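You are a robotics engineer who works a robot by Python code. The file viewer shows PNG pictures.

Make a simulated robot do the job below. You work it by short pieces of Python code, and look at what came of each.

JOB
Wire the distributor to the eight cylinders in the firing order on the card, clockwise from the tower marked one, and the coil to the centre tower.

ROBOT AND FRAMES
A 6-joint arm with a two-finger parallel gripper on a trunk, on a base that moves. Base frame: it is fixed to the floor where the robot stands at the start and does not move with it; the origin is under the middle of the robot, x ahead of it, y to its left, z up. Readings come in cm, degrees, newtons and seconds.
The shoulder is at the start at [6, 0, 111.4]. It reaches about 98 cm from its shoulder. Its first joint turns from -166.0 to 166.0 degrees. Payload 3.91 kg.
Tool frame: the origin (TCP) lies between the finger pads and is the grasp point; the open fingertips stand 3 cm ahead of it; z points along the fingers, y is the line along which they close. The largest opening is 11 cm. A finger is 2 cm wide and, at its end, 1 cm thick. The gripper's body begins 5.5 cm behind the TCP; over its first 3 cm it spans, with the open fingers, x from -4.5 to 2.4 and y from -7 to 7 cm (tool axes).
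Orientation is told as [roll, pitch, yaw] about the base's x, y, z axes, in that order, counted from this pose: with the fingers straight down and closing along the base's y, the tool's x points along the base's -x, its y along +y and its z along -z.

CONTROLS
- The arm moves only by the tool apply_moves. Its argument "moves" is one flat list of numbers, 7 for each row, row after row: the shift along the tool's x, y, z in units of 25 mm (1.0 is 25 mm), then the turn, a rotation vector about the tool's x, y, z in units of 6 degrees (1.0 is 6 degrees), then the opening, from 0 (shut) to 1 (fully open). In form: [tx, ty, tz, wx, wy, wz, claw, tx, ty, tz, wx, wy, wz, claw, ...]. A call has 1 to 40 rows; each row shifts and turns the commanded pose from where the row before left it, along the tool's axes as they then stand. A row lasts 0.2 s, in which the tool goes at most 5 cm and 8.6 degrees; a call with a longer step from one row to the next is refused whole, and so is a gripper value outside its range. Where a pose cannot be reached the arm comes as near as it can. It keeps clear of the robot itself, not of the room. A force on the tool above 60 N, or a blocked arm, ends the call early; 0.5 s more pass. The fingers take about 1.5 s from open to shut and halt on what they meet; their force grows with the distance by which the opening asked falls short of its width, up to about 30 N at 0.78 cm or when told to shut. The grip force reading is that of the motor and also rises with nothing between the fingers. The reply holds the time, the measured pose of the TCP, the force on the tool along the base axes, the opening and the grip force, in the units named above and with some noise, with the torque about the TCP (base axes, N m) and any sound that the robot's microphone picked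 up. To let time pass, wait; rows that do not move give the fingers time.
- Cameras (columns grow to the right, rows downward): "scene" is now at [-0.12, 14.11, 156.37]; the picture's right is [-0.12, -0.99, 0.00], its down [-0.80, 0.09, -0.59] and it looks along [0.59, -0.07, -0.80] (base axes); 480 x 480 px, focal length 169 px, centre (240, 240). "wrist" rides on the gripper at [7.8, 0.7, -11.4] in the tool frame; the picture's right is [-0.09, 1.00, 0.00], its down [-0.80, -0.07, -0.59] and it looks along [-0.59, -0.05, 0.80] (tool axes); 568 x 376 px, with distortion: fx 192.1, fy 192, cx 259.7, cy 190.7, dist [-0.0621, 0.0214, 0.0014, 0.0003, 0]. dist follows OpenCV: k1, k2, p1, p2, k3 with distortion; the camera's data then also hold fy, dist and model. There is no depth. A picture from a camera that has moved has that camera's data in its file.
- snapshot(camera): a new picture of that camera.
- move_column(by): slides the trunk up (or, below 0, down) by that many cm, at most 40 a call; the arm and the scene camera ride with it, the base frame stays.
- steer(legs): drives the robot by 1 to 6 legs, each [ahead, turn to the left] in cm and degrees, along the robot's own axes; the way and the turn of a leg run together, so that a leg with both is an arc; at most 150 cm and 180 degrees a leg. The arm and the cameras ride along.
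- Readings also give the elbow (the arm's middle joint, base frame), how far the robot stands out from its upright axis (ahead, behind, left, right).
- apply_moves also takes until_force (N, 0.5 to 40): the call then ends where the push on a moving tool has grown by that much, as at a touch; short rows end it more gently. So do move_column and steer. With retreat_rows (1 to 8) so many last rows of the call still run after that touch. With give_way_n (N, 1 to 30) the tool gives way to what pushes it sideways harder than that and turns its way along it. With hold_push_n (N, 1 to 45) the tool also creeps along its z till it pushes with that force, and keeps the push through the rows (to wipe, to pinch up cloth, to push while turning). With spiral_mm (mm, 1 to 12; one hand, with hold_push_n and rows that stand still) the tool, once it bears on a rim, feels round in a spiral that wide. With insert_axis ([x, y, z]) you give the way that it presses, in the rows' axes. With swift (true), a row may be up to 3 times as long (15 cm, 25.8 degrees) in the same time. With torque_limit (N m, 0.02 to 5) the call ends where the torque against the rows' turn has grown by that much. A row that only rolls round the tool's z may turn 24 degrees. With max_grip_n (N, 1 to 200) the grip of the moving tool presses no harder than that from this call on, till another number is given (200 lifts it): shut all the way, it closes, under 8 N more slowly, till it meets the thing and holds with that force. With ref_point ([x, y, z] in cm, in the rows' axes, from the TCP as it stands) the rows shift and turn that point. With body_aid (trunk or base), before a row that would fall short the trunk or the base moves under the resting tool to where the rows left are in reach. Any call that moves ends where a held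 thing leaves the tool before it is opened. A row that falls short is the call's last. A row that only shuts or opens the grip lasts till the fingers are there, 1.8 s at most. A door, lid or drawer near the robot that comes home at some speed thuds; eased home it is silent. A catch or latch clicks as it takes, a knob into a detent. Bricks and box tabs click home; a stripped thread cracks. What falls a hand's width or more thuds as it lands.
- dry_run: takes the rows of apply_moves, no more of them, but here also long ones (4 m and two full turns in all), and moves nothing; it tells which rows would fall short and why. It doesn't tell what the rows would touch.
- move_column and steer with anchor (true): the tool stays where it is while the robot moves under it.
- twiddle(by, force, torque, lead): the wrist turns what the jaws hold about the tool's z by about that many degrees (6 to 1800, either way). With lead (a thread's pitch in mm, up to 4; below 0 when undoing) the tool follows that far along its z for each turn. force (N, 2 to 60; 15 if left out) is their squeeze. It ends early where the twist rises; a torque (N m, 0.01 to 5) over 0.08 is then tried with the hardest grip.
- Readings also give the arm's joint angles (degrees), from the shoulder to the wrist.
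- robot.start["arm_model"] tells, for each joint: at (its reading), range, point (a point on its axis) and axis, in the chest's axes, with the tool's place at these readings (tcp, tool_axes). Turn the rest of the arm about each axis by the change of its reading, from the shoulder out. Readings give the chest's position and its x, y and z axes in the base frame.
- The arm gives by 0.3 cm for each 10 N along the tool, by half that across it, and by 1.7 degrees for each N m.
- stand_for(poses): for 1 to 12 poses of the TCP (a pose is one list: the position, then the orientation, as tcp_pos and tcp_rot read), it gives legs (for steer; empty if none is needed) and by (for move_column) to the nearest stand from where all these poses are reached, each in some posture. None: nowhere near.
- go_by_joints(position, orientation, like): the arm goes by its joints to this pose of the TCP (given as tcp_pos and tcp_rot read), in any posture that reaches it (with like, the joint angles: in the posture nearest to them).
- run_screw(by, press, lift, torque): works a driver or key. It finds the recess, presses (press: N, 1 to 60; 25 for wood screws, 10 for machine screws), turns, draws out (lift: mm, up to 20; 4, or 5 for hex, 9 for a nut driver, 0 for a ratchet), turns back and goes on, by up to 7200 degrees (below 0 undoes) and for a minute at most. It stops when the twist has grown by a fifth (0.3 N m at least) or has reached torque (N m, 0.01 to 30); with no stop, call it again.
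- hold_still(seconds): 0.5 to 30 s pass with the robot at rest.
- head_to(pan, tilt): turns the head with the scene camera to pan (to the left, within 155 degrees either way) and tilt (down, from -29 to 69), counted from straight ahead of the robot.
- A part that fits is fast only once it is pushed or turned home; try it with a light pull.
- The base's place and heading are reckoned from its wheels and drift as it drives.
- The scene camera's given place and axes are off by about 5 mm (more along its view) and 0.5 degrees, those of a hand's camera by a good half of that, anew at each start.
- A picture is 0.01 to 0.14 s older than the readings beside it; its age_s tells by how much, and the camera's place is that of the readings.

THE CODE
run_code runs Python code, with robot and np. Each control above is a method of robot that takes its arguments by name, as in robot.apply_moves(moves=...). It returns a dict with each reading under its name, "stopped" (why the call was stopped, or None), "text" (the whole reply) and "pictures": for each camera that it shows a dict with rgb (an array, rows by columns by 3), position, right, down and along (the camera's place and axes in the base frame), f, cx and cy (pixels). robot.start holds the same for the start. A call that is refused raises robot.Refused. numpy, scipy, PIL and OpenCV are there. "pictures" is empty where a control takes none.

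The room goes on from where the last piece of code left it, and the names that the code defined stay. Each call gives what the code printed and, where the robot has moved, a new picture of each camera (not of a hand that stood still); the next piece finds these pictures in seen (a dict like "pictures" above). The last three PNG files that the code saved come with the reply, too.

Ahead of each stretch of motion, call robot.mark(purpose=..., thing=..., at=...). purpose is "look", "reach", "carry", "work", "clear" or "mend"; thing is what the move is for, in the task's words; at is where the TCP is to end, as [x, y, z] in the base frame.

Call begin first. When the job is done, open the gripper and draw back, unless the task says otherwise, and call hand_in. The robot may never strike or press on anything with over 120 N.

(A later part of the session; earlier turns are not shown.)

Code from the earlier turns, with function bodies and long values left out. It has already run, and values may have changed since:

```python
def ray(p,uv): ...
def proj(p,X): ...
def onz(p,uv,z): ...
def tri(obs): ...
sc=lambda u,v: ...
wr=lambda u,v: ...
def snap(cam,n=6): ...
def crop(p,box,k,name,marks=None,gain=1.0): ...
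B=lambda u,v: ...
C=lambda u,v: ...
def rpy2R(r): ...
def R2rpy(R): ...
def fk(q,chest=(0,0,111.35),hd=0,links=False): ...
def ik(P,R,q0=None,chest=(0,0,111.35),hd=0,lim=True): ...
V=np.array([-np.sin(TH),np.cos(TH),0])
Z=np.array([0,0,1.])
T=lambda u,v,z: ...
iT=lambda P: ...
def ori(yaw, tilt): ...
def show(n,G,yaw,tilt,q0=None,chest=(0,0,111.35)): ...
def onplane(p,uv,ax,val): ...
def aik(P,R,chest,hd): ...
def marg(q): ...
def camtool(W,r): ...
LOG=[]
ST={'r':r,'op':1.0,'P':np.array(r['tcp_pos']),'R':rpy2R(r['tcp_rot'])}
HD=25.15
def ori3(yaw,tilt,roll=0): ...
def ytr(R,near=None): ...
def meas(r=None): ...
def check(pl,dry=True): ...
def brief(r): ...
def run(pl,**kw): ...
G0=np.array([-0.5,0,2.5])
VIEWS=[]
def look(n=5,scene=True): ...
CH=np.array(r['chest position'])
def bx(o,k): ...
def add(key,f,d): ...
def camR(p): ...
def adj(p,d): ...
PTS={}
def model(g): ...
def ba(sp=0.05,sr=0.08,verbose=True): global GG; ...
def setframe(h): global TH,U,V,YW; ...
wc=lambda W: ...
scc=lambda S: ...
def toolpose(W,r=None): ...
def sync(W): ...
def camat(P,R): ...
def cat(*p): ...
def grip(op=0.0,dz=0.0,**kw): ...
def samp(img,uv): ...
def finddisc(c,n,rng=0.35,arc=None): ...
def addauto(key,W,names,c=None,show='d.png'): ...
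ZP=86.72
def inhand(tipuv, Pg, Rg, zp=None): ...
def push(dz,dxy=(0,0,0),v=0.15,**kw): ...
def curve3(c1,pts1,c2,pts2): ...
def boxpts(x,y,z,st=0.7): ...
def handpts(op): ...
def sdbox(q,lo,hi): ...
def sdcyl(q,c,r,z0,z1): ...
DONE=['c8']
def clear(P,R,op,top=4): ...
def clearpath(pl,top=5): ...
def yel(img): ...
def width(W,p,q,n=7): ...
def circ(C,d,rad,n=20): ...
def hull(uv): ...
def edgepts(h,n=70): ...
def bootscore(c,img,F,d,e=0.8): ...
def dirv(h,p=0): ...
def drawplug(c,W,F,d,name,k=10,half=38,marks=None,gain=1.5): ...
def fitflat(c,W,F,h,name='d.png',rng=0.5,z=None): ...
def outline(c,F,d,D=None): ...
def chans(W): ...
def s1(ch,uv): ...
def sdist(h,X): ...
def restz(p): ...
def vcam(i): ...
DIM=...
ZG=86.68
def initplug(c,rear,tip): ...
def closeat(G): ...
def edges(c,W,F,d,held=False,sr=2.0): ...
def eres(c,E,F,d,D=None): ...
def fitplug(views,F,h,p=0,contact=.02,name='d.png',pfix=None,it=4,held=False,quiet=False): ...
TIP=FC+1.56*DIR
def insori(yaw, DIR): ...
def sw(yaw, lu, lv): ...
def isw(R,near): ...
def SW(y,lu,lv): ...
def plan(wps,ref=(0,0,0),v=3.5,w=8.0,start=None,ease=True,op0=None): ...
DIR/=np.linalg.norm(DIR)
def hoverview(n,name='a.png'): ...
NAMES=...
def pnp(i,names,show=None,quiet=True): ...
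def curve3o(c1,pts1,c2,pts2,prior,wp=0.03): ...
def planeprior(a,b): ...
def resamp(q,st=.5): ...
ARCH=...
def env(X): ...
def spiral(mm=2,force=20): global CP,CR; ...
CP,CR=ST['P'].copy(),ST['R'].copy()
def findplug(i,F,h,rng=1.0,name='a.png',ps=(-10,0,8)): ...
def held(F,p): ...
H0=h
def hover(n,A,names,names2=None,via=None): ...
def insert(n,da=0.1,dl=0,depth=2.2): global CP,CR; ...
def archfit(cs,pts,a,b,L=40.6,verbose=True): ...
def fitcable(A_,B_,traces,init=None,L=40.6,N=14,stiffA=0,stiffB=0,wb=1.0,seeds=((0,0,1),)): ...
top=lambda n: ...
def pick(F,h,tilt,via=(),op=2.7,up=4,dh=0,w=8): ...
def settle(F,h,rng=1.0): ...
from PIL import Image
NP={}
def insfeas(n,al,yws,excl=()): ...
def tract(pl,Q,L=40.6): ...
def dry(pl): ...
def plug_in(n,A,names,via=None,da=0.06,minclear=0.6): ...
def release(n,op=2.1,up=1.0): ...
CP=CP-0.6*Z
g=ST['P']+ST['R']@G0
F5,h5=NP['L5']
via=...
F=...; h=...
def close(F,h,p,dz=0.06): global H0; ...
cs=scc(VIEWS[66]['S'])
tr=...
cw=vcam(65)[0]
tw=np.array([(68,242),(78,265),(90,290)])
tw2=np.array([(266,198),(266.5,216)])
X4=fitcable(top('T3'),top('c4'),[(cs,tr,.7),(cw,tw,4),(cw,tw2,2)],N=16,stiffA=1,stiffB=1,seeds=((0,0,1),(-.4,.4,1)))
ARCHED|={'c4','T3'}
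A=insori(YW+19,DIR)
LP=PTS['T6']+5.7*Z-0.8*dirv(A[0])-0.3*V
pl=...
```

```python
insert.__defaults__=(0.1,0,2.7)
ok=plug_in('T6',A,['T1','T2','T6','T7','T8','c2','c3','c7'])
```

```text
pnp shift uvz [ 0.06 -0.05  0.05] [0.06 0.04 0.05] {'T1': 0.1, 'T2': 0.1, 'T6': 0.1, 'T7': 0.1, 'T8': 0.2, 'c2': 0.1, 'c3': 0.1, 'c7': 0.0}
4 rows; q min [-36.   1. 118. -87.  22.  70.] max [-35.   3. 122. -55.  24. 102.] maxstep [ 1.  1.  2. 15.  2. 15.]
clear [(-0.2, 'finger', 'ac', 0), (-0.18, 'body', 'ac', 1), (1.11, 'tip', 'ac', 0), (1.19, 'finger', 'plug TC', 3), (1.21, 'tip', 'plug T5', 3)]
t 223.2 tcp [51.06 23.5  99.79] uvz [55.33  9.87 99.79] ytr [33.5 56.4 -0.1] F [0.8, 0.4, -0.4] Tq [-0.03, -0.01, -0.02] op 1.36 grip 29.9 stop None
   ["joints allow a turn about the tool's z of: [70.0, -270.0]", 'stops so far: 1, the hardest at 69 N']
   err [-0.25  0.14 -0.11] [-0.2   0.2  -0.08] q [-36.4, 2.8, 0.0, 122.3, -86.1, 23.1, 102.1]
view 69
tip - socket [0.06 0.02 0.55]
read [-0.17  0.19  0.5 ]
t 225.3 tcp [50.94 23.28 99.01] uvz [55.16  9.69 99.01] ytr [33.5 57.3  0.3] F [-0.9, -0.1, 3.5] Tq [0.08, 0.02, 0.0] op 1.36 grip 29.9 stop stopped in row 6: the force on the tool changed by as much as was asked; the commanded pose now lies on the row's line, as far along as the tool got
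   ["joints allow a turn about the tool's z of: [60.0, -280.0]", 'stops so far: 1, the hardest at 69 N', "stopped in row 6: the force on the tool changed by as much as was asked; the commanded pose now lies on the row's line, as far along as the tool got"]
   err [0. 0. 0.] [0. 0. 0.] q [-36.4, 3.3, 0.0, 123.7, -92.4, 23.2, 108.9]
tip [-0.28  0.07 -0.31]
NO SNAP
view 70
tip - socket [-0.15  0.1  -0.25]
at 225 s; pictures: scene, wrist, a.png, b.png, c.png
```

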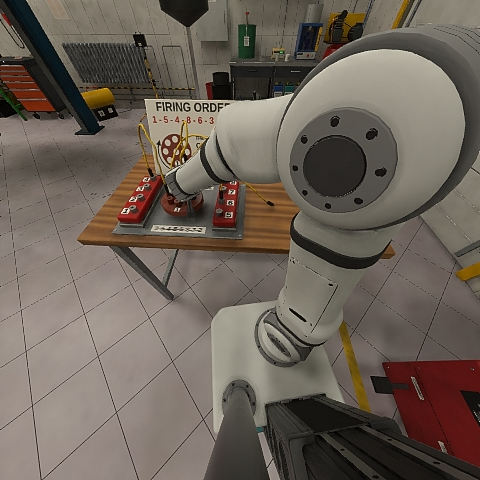

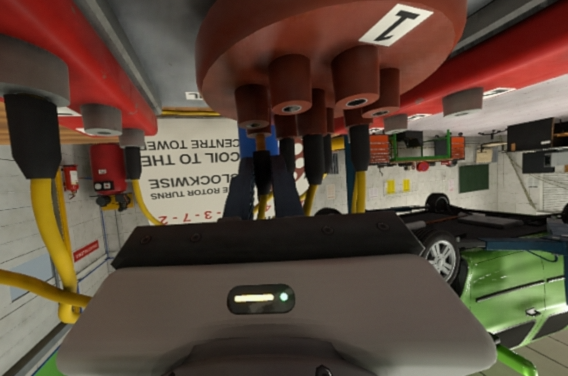

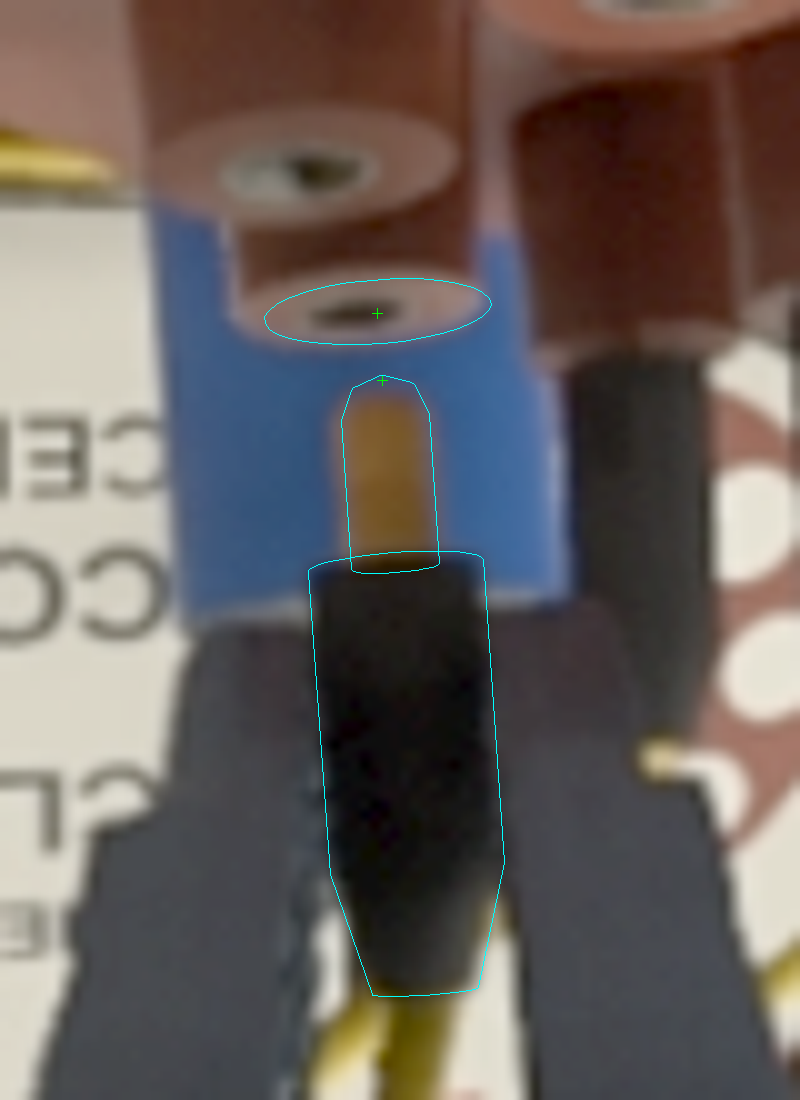

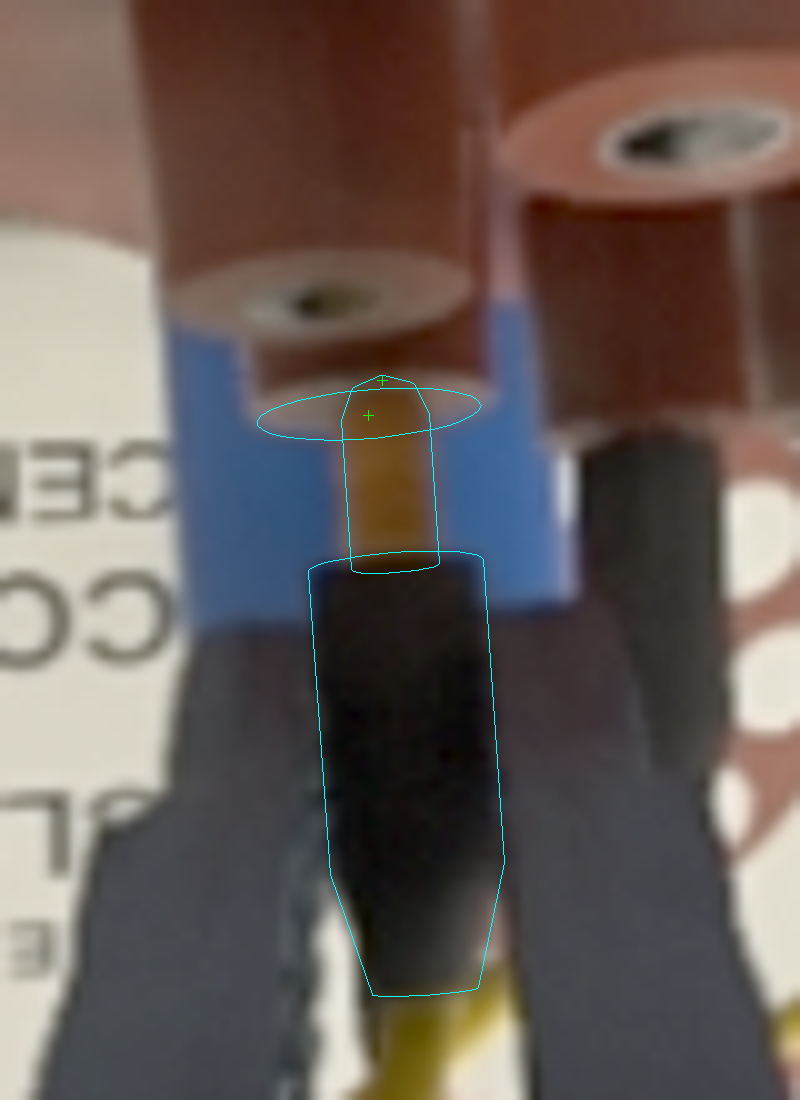

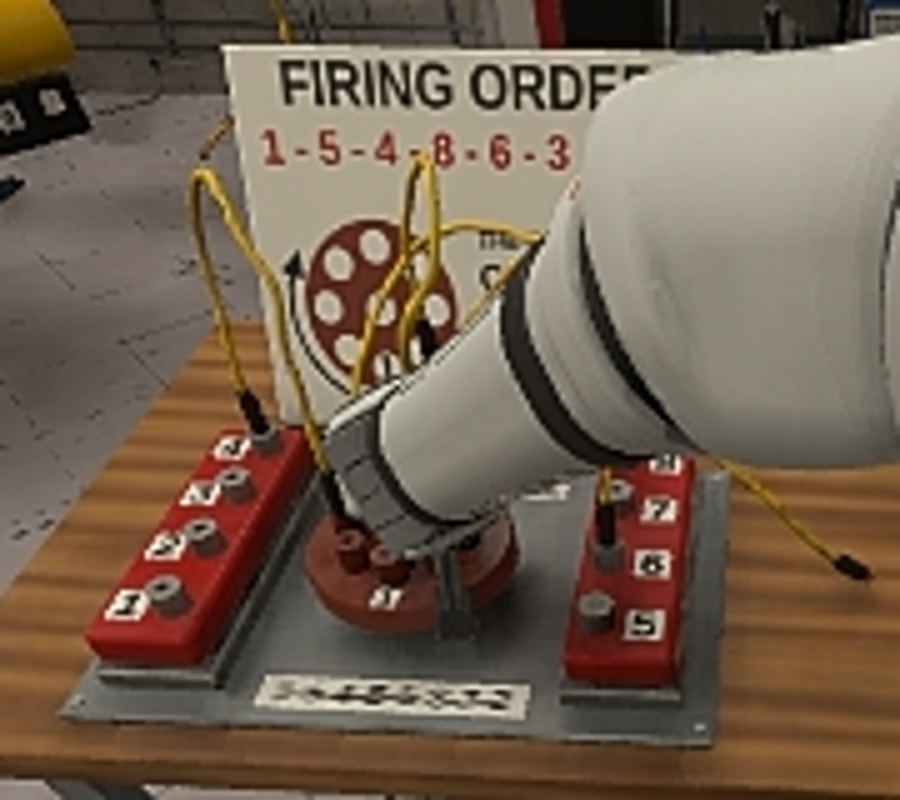

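```python
r,ok=insert('T6',da=0.24,dl=0.03);print(ok)
W,S=look(3,scene=True);sync(W);hoverview('T6','b.png');crop(S,(100,90,300,250),5,'c.png')
```

```text
t 227.0 tcp [51.29 23.4  98.23] uvz [55.53  9.72 98.23] ytr [33.7 56.9  0.1] F [-1.5, -1.6, 3.7] Tq [0.0, -0.04, 0.0] op 1.36 grip 30.1 stop None
   ["joints allow a turn about the tool's z of: [60.0, -280.0]", 'stops so far: 1, the hardest at 69 N']
   err [-0.12 -0.04 -0.09] [-0.45  0.24  0.16] q [-36.1, 4.0, 0.0, 123.7, -93.1, 22.9, 109.4]
tip [ 0.06  0.08 -1.11]
t 228.8 tcp [51.13 23.29 97.66] uvz [55.35  9.65 97.66] ytr [33.6 57.9  0.1] F [-2.9, -0.4, 22.7] Tq [0.2, -0.21, 0.03] op 1.36 grip 30.0 stop None
   ["joints allow a turn about the tool's z of: [50.0, -290.0]", 'heard: snap', 'stops so far: 1, the hardest at 69 N']
   err [-0.28 -0.15  1.04] [ 0.15 -0.56  0.05] q [-36.2, 4.9, 0.0, 124.8, -99.9, 23.5, 116.5]
tip [-0.05  0.04 -1.64]
True
view 71
tip - socket [-0.    0.09 -1.64]
at 229 s; pictures: scene, wrist, b.png, c.png
```

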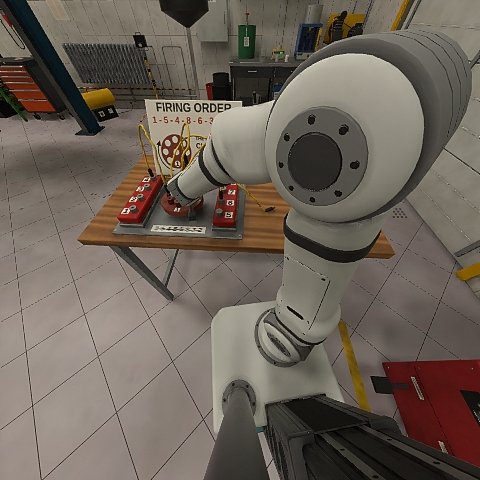

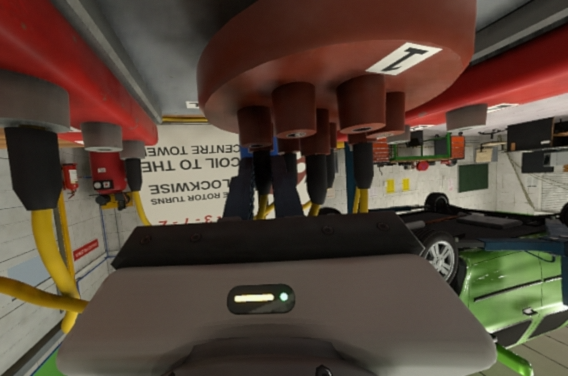

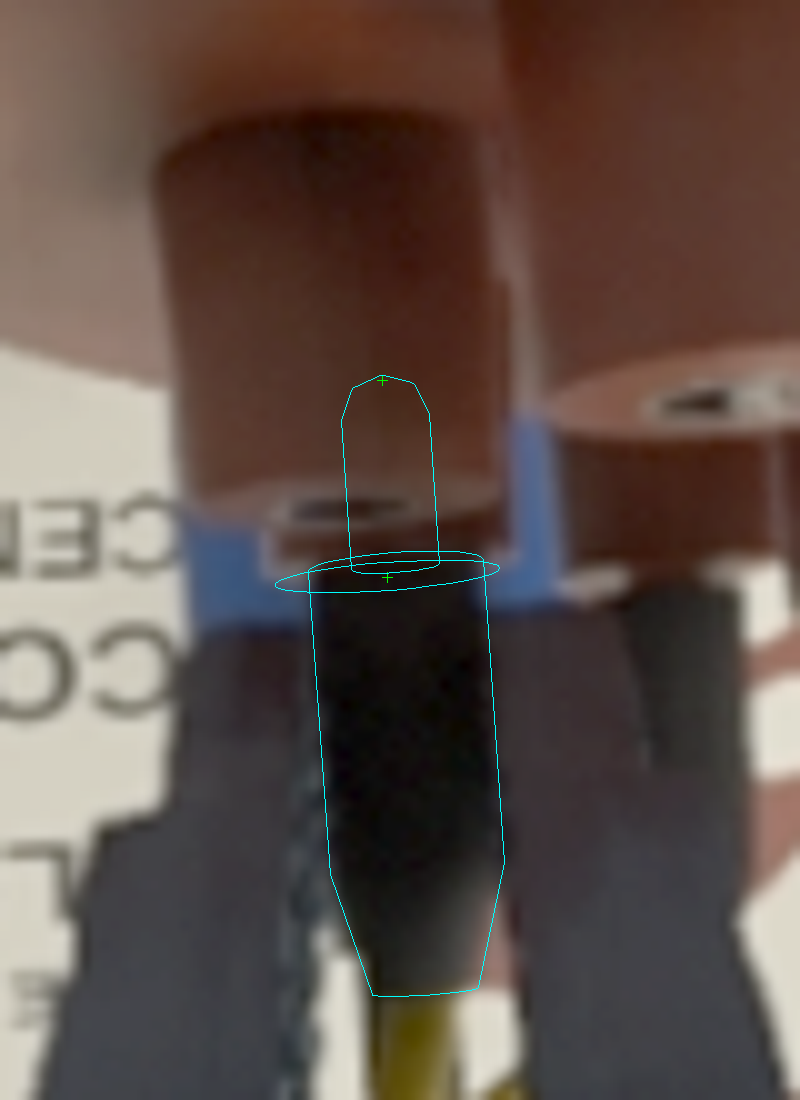

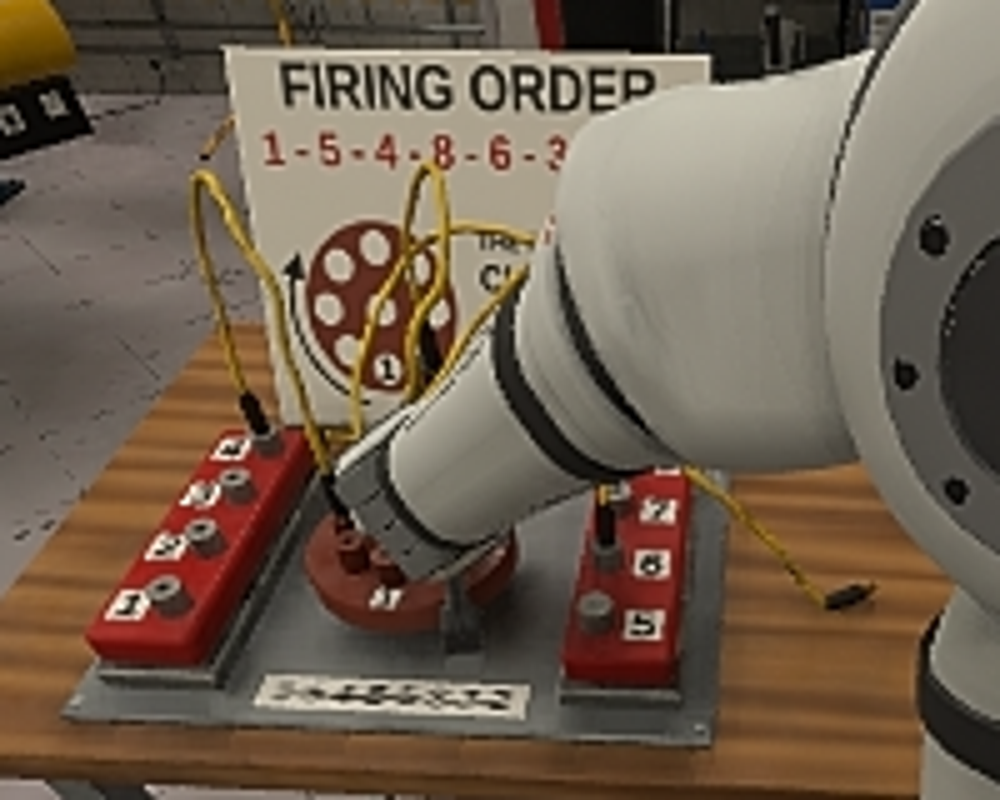

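```python
W=snap('wrist',10);print(iT(camat(ST['P'],ST['R'])['position']))
crop(W,(0,100,170,220),7,'a.png',gain=1.8)
crop(W,(230,115,390,215),7.5,'b.png',gain=2.4)
S=snap('scene',10);cs=scc(S)
crop(S,(240,185,290,225),20,'c.png',gain=1.3)
print(iT(onz(cs,(264.8,210.3),ZP)),iT(onz(cs,(274.3,207.3),ZP)))
```

```text
[42.11  5.57 96.99]
Traceback (most recent call last):
  File "code120", line 3, in <module>
    crop(W,(230,115,390,215),7.5,'b.png',gain=2.4)
    ~~~~^^^^^^^^^^^^^^^^^^^^^^^^^^^^^^^^^^^^^^^^^^
  File "code3", line 11, in crop
    im=Image.fromarray(a).crop(box).resize(((box[2]-box[0])*k,(box[3]-box[1])*k),Image.BICUBIC)
TypeError: 'float' object cannot be interpreted as an integer
at 229 s; pictures: a.png
```

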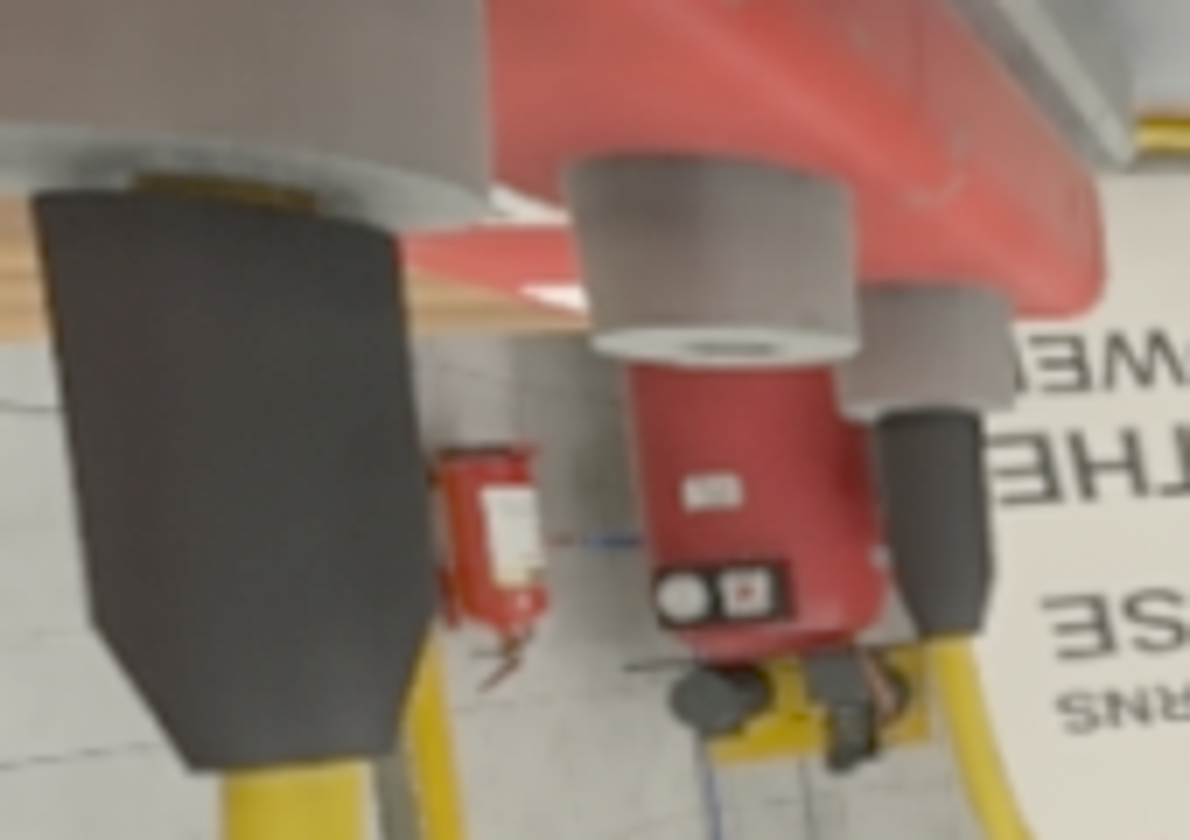

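```python
crop(W,(230,115,390,215),8,'b.png',gain=2.4)
S=snap('scene',10);cs=scc(S)
crop(S,(240,185,290,225),20,'c.png',gain=1.3)
print(iT(onz(cs,(264.8,210.3),ZP)),iT(onz(cs,(274.3,207.3),ZP)))
for i,r_ in enumerate(LOG):
    if 'heard' in r_['text']: print(i,r_['t'],[l for l in r_['text'].split('\n') if 'heard' in l],r_['ft_force'],iT(np.array(r_['tcp_pos'])).round(1))
crop(VIEWS[52]['W'],(470,0,568,150),7,'a.png',gain=2.2)
```

```text
[ 55.82 -18.68  86.72] [ 57.82 -22.68  86.72]
8 30.9 ['heard: snap'] [0.9, 2.0, 13.5] [64.1 -1.7 97.1]
24 66.1 ['heard: snap'] [1.1, -0.2, 14.1] [55.5 16.7 97.8]
33 105.9 ['heard: snap'] [0.2, -2.9, 11.9] [ 66.1  12.9 101.9]
41 121.3 ['heard: snap'] [-4.3, -2.6, 12.8] [52.2 13.6 98.4]
49 136.1 ['heard: snap'] [1.2, 0.8, 13.1] [51.3 -1.3 97.1]
57 154.0 ['heard: snap'] [-2.5, 0.9, 13.3] [59.  11.2 97.8]
68 186.2 ['heard: snap'] [3.1, -2.1, 12.4] [52.4 18.3 98.2]
76 204.7 ['heard: snap'] [1.6, 2.3, 12.3] [63.9 30.3 96.4]
85 228.8 ['heard: snap'] [-2.9, -0.4, 22.7] [55.3  9.6 97.7]
at 229 s; pictures: b.png, c.png, a.png
```

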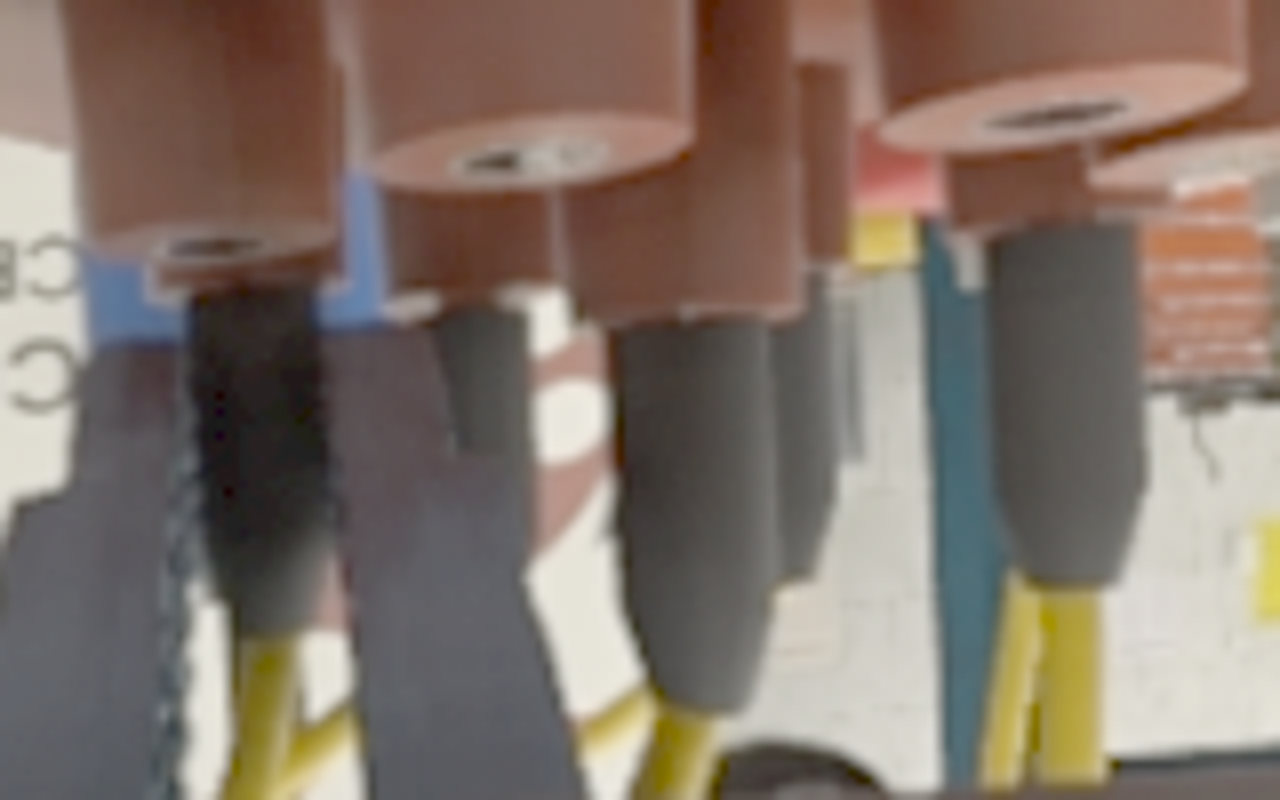

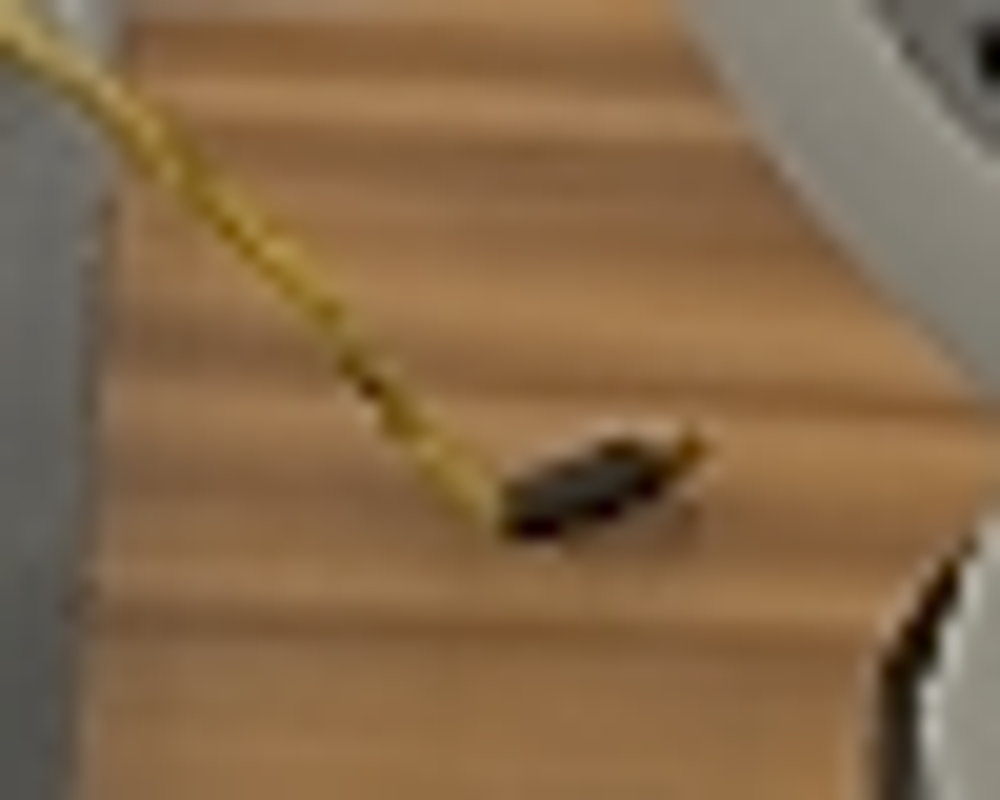

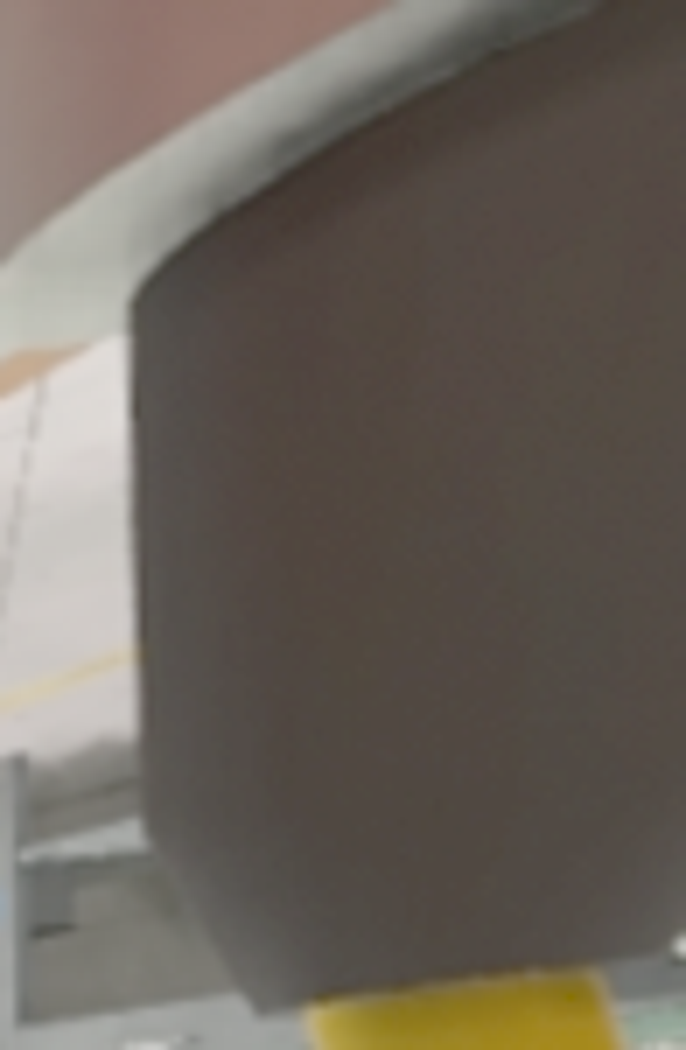

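```python
print(DIM)
ARCH_bak=dict(ARCH)
DONE.append('T6') if 'T6' not in DONE else None
yw=YW+26;tl=48
Rt=ori3(yw,tl);Gt=PTS['T5']+4.1*Z+0.3*dirv(yw)
print(iT(Gt),clear(Gt-Rt@G0,Rt,1.9,12),aik(Gt-Rt@G0,Rt,CH,HD))
for s_ in (1.5,3,4.5):
    print(s_,[x for x in clear(Gt-Rt@G0-s_*Rt[:,2],Rt,1.9,12) if x[2].startswith('plug') or x[2][0]=='T'])
print([x for x in clear(Gt-Rt@G0-0.8*Z,Rt,1.2,12) if x[2].startswith('plug') or x[2][0]=='T'])
```

```text
[0.74 2.55 3.59 0.45 0.37 1.6  0.35]
[59.25 13.66 99.08] [(-0.14, 'finger', 'lead T6'), (-0.02, 'body', 'ac'), (-0.02, 'tip', 'lead T6'), (0.05, 'tip', 'a6'), (0.25, 'tip', 'plug T5'), (0.28, 'finger', 'ac'), (0.38, 'tip', 'plug T6'), (0.66, 'finger', 'plug TC'), (0.71, 'tip', 'plug T4'), (0.79, 'tip', 'plug TC'), (0.81, 'wrist', 'ac'), (0.84, 'tip', 'a8')] [-33.56   6.76 112.46 -44.    19.43  54.66]
1.5 [(0.36, 'tip', 'plug T6'), (0.67, 'tip', 'plug TC'), (0.96, 'tip', 'plug T5'), (1.19, 'finger', 'plug TC'), (1.37, 'tip', 'plug T4')]
3 [(0.69, 'tip', 'plug TC'), (1.13, 'tip', 'plug T6'), (2.2, 'finger', 'plug TC'), (2.33, 'tip', 'plug T5'), (2.64, 'tip', 'plug T4')]
4.5 [(1.33, 'tip', 'plug TC'), (2.2, 'tip', 'plug T6'), (3.41, 'finger', 'plug TC'), (3.79, 'tip', 'plug T5')]
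[(-0.1, 'tip', 'plug T5'), (0.04, 'tip', 'plug T6'), (0.09, 'finger', 'plug TC'), (0.19, 'finger', 'plug T6'), (0.8, 'tip', 'plug TC'), (1.06, 'tip', 'plug T4')]
at 229 s; pictures: none, as the robot has not moved
```

```python
release('T6')
yw=YW+26;tl=43;Rt=ori3(yw,tl);Gt=PTS['T5']+4.1*Z+0.35*dirv(yw)
g=ST['P']+ST['R']@G0
pl=plan([(g-3.4*ST['R'][:,2]+[0,0,.4],(A[0],53),2.1),(T(54.7,11.1,102.6),(YW+24,45),1.9),(Gt-3.6*Rt[:,2],(yw,tl),1.9),(Gt,(yw,tl),1.9)],ref=G0,v=1.6,w=4)
check(pl,False)
print(sorted([x+(i,) for i,(P,R) in enumerate(pl['ps']) for x in clear(P,R,2.0,14) if x[2].startswith('plug') or x[2][0]=='T'])[:6])
if dry(pl):
    robot.mark(purpose='mend',thing='plug in the fifth tower, lifted 2 mm by the tug',at=pl['ps'][-1][0].tolist())
    r=run(pl,until_force=8);W,S=look(5);sync(W)
    c=camat(ST['P'],ST['R'])
    crop(W,(170,40,370,230),5,'a.png',marks=proj(c,[PTS['T5'],PTS['T5']+3.75*Z,PTS['T7'],PTS['T8'],PTS['T1']]),gain=1.8)
    crop(S,(100,90,300,250),5,'b.png');print(iT(ST['P']+ST['R']@G0),iT(Gt))
```

```text
t 229.6 tcp [51.46 23.44 97.5 ] uvz [55.71  9.71 97.5 ] ytr [33.5 56.9  0.1] F [-0.7, -1.0, 0.4] Tq [0.01, 0.0, 0.03] op 2.06 grip 0.0 stop None
   ["joints allow a turn about the tool's z of: [60.0, -280.0]", 'stops so far: 1, the hardest at 69 N']
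   err [ 0.05  0.   -0.12] [-0.45  0.24 -0.04] q [-35.9, 4.8, 0.0, 124.1, -96.1, 22.8, 112.6]
11 rows; q min [-37.  -2. 109. -93.  23.  38.] max [-33.   8. 125. -28.  29. 110.] maxstep [ 1.  2.  4. 14.  2. 15.]
[(0.18, 'tip', 'plug T6', 0), (0.31, 'tip', 'plug T5', 10), (0.35, 'tip', 'plug T5', 9), (0.46, 'tip', 'plug T6', 10), (0.52, 'tip', 'T6', 0), (0.57, 'tip', 'plug T6', 9)]
every row is in reach
t 235.9 tcp [ 52.24  26.74 100.61] uvz [ 57.29  12.71 100.61] ytr [40.8 42.8  0.2] F [-1.2, -0.2, 0.7] Tq [-0.01, 0.02, 0.01] op 1.96 grip 0.0 stop None
   ["joints allow a turn about the tool's z of: [130.0, -210.0]", 'stops so far: 1, the hardest at 69 N']
   err [-0.12 -0.1   0.05] [0.04 0.29 0.2 ] q [-33.0, 7.6, 0.0, 108.9, -28.5, 24.7, 39.3]
view 72
[59.29 13.69 99.12] [59.3  13.69 99.08]
at 236 s; pictures: scene, wrist, a.png, b.png
```

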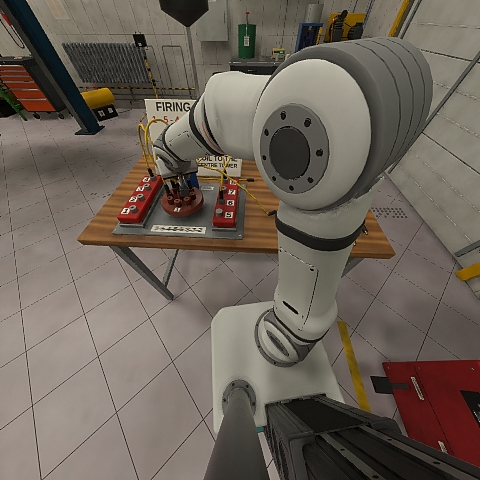

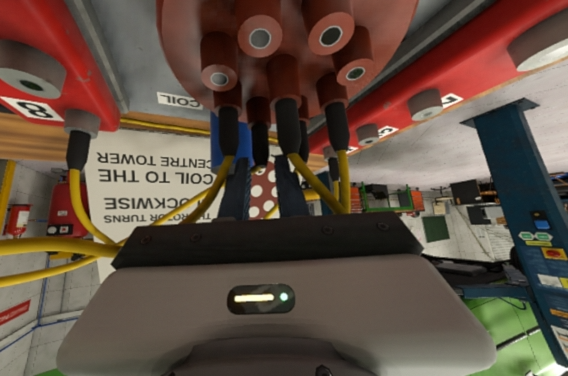

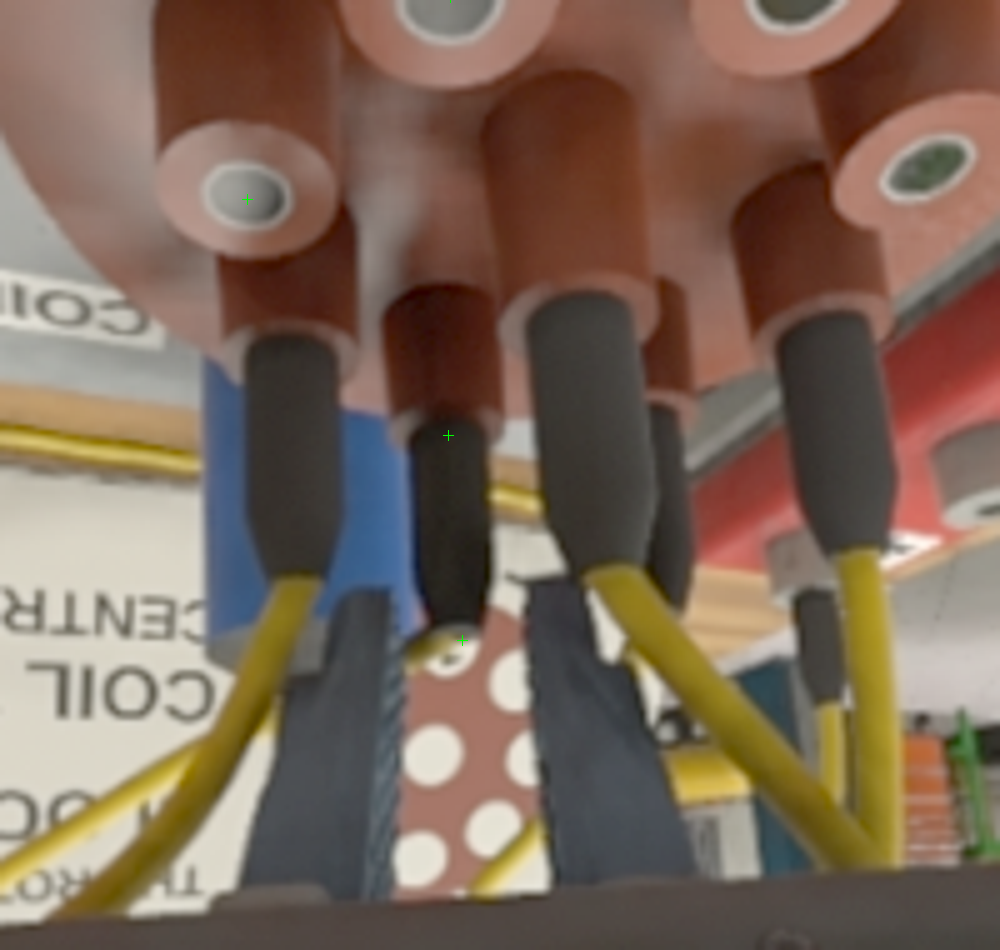

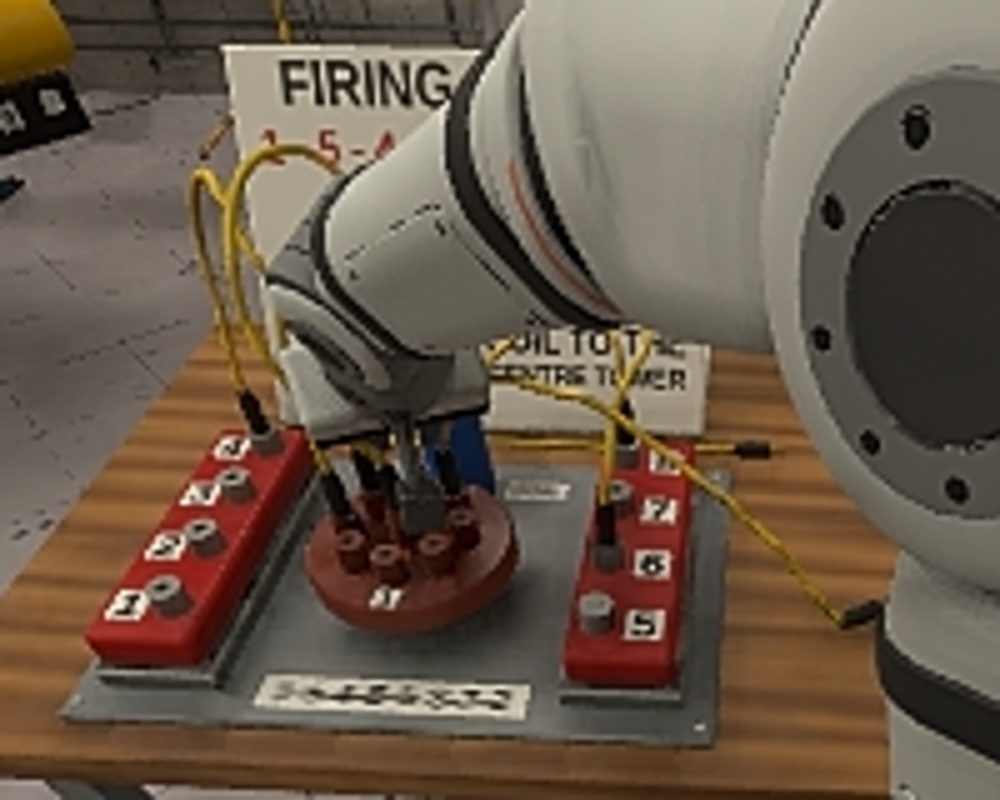

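```python
R=ST['R'];rows=np.array([np.r_[R.T@np.array([0,0,-0.25])/2.5,0,0,0,1.6/11],np.r_[0,0,0,0,0,0,0]])
r=run(dict(rows=rows,ps=[(ST['P']-0.25*Z,R)]*2,yaw=ST['yaw']));z0=r['tcp_pos'][2];P0=ST['P'].copy()
if 0.8<r['opening']<1.6:
    rows=np.array([np.r_[R.T@np.array([0,0,-0.22])/2.5,0,0,0,0]]*5)
    r=run(dict(rows=rows,ps=[(P0-1.1*Z,R)]*5,yaw=ST['yaw']),until_force=20);print('sank',z0-r['tcp_pos'][2])
W,S=look(5,scene=False)
crop(W,(200,80,330,190),8,'a.png',gain=2.2);crop(VIEWS[72]['W'],(200,80,330,190),8,'b.png',gain=2.2)
```

```text
t 237.0 tcp [ 52.24  26.89 100.53] uvz [ 57.33  12.85 100.53] ytr [40.8 42.9  0.3] F [0.3, 0.7, 3.6] Tq [0.04, -0.04, -0.02] op 1.06 grip 29.9 stop None
   ["joints allow a turn about the tool's z of: [130.0, -210.0]", 'stops so far: 1, the hardest at 69 N']
   err [-0.12  0.05  0.16] [ 0.12 -0.06 -0.03] q [-33.0, 7.6, 0.0, 109.1, -29.0, 24.4, 39.9]
t 238.3 tcp [ 52.09  26.77 100.27] uvz [ 57.16  12.78 100.27] ytr [40.9 44.   0.2] F [-0.1, 0.1, 20.9] Tq [0.22, -0.23, -0.02] op 1.05 grip 29.6 stop None
   ["joints allow a turn about the tool's z of: [130.0, -210.0]", 'stops so far: 1, the hardest at 69 N']
   err [-0.27 -0.07  1.  ] [ 0.79 -0.94  0.1 ] q [-33.2, 7.7, 0.0, 109.9, -31.8, 23.0, 42.6]
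sank 0.2600000000000051
view 73
at 238 s; pictures: scene, wrist, a.png, b.png
```

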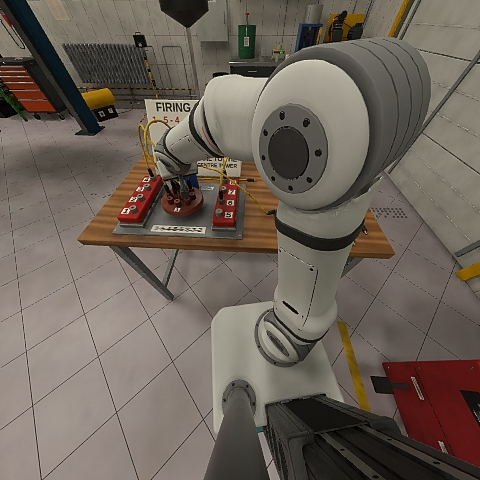

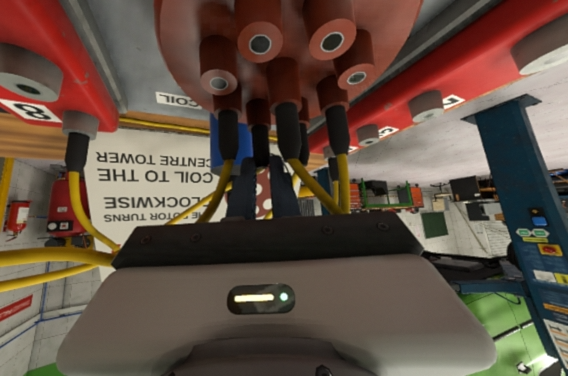

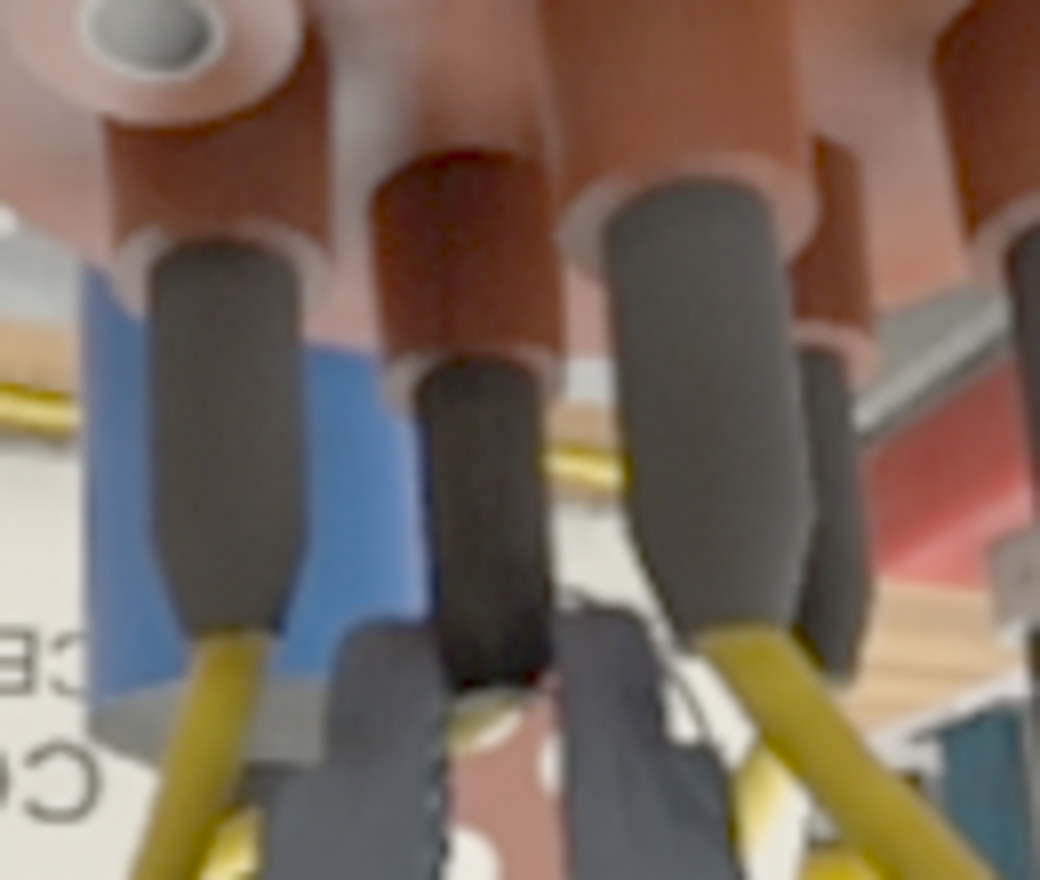

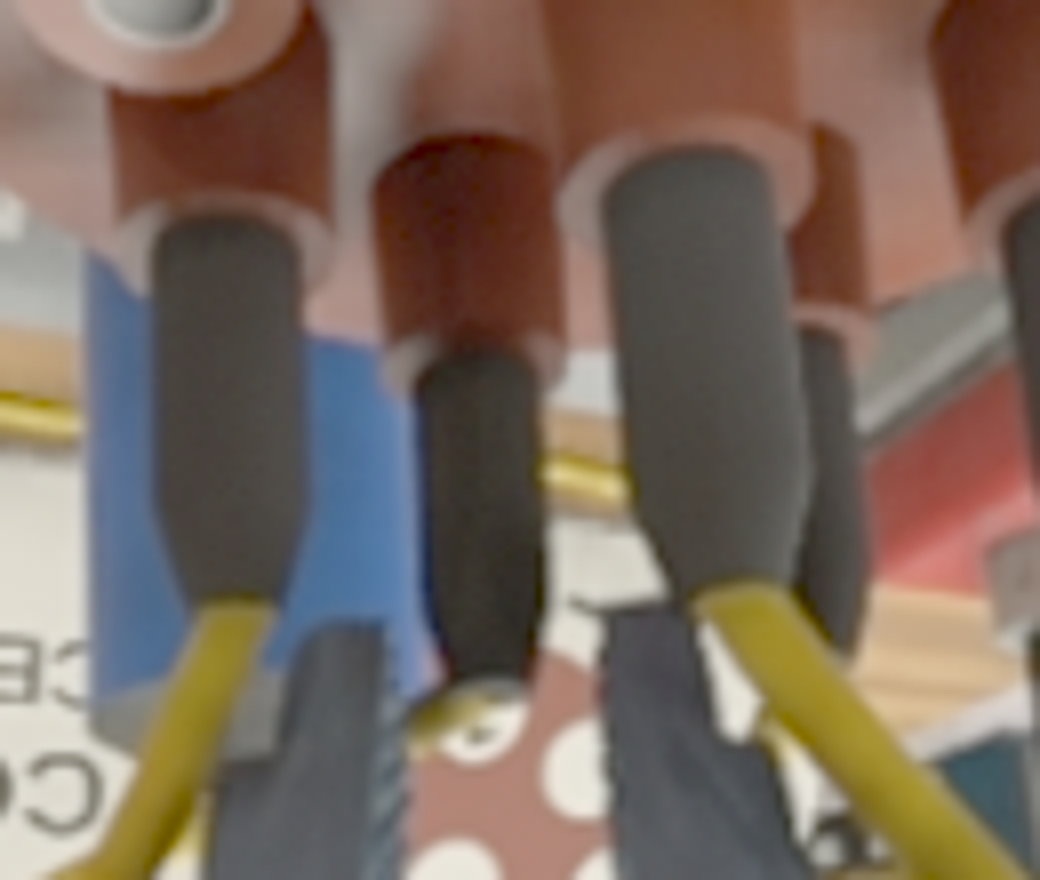

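```python
CP,CR=ST['P'].copy(),ST['R'].copy()
release('T5',op=1.8)
cs=scc(VIEWS[72]['S']);rear=onz(cs,(268.3,214.3),ZP);print(iT(rear))
h=YW-60;G=rear+1.5*dirv(h)
g=ST['P']+ST['R']@G0;zt=ST['R'][:,2]
pl=plan([(g-6*zt,(yw,tl),1.9),(T(46,4,107),(50,24),2.3),(T(44.5,-11,106),(88,4),2.7),(G+8.5*Z,(h+180,-7),2.7)],ref=G0,v=3.6,w=8)
check(pl,False);clearpath(pl,5)
if dry(pl):
    robot.mark(purpose='reach',thing='free plug of the lead from the sixth tower',at=(G+2.4*Z).tolist())
    r=run(pl);W,S=look();sync(W)
    Image.fromarray(W['rgb']).resize((1136,752),Image.LANCZOS).save('a.png')
    crop(S,(120,90,300,250),5,'b.png')
```

```text
t 239.2 tcp [ 52.24  26.81 100.26] uvz [ 57.31  12.78 100.26] ytr [40.9 42.7  0.1] F [-2.2, -0.2, 0.9] Tq [0.0, 0.0, 0.01] op 1.8 grip 0.1 stop None
   ["joints allow a turn about the tool's z of: [130.0, -210.0]", 'stops so far: 1, the hardest at 69 N']
   err [-0.12 -0.03 -0.01] [-0.12 -0.    0.14] q [-33.0, 7.8, 0.0, 109.1, -28.8, 24.5, 39.7]
[ 53.6  -19.92  86.72]
19 rows; q min [ -35.  -12.  108.  -28.   26. -111.] max [  4.   6. 112.   5.  81.  39.] maxstep [ 5.  4.  1.  7.  9. 12.]
clear [(-0.21, 'finger', 'ac', 1), (-0.16, 'body', 'ac', 1), (-0.16, 'tip', 'ac', 2), (0.09, 'tip', 'a6', 0), (0.1, 'finger', 'lead T6', 0)]
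every row is in reach
t 243.5 tcp [58.12 -6.9  97.78] uvz [ 54.5  -21.33  97.78] ytr [134.4  -7.2   0.1] F [-0.5, 0.4, -0.6] Tq [-0.03, -0.03, 0.03] op 2.66 grip 0.1 stop None
   ["joints allow a turn about the tool's z of: [280.0, -60.0]", 'stops so far: 1, the hardest at 69 N']
   err [0.04 0.07 0.02] [-0.21 -0.07 -0.21] q [4.0, 1.6, 0.0, 112.0, -7.4, 63.8, -110.1]
view 74
at 243 s; pictures: scene, wrist, a.png, b.png
```

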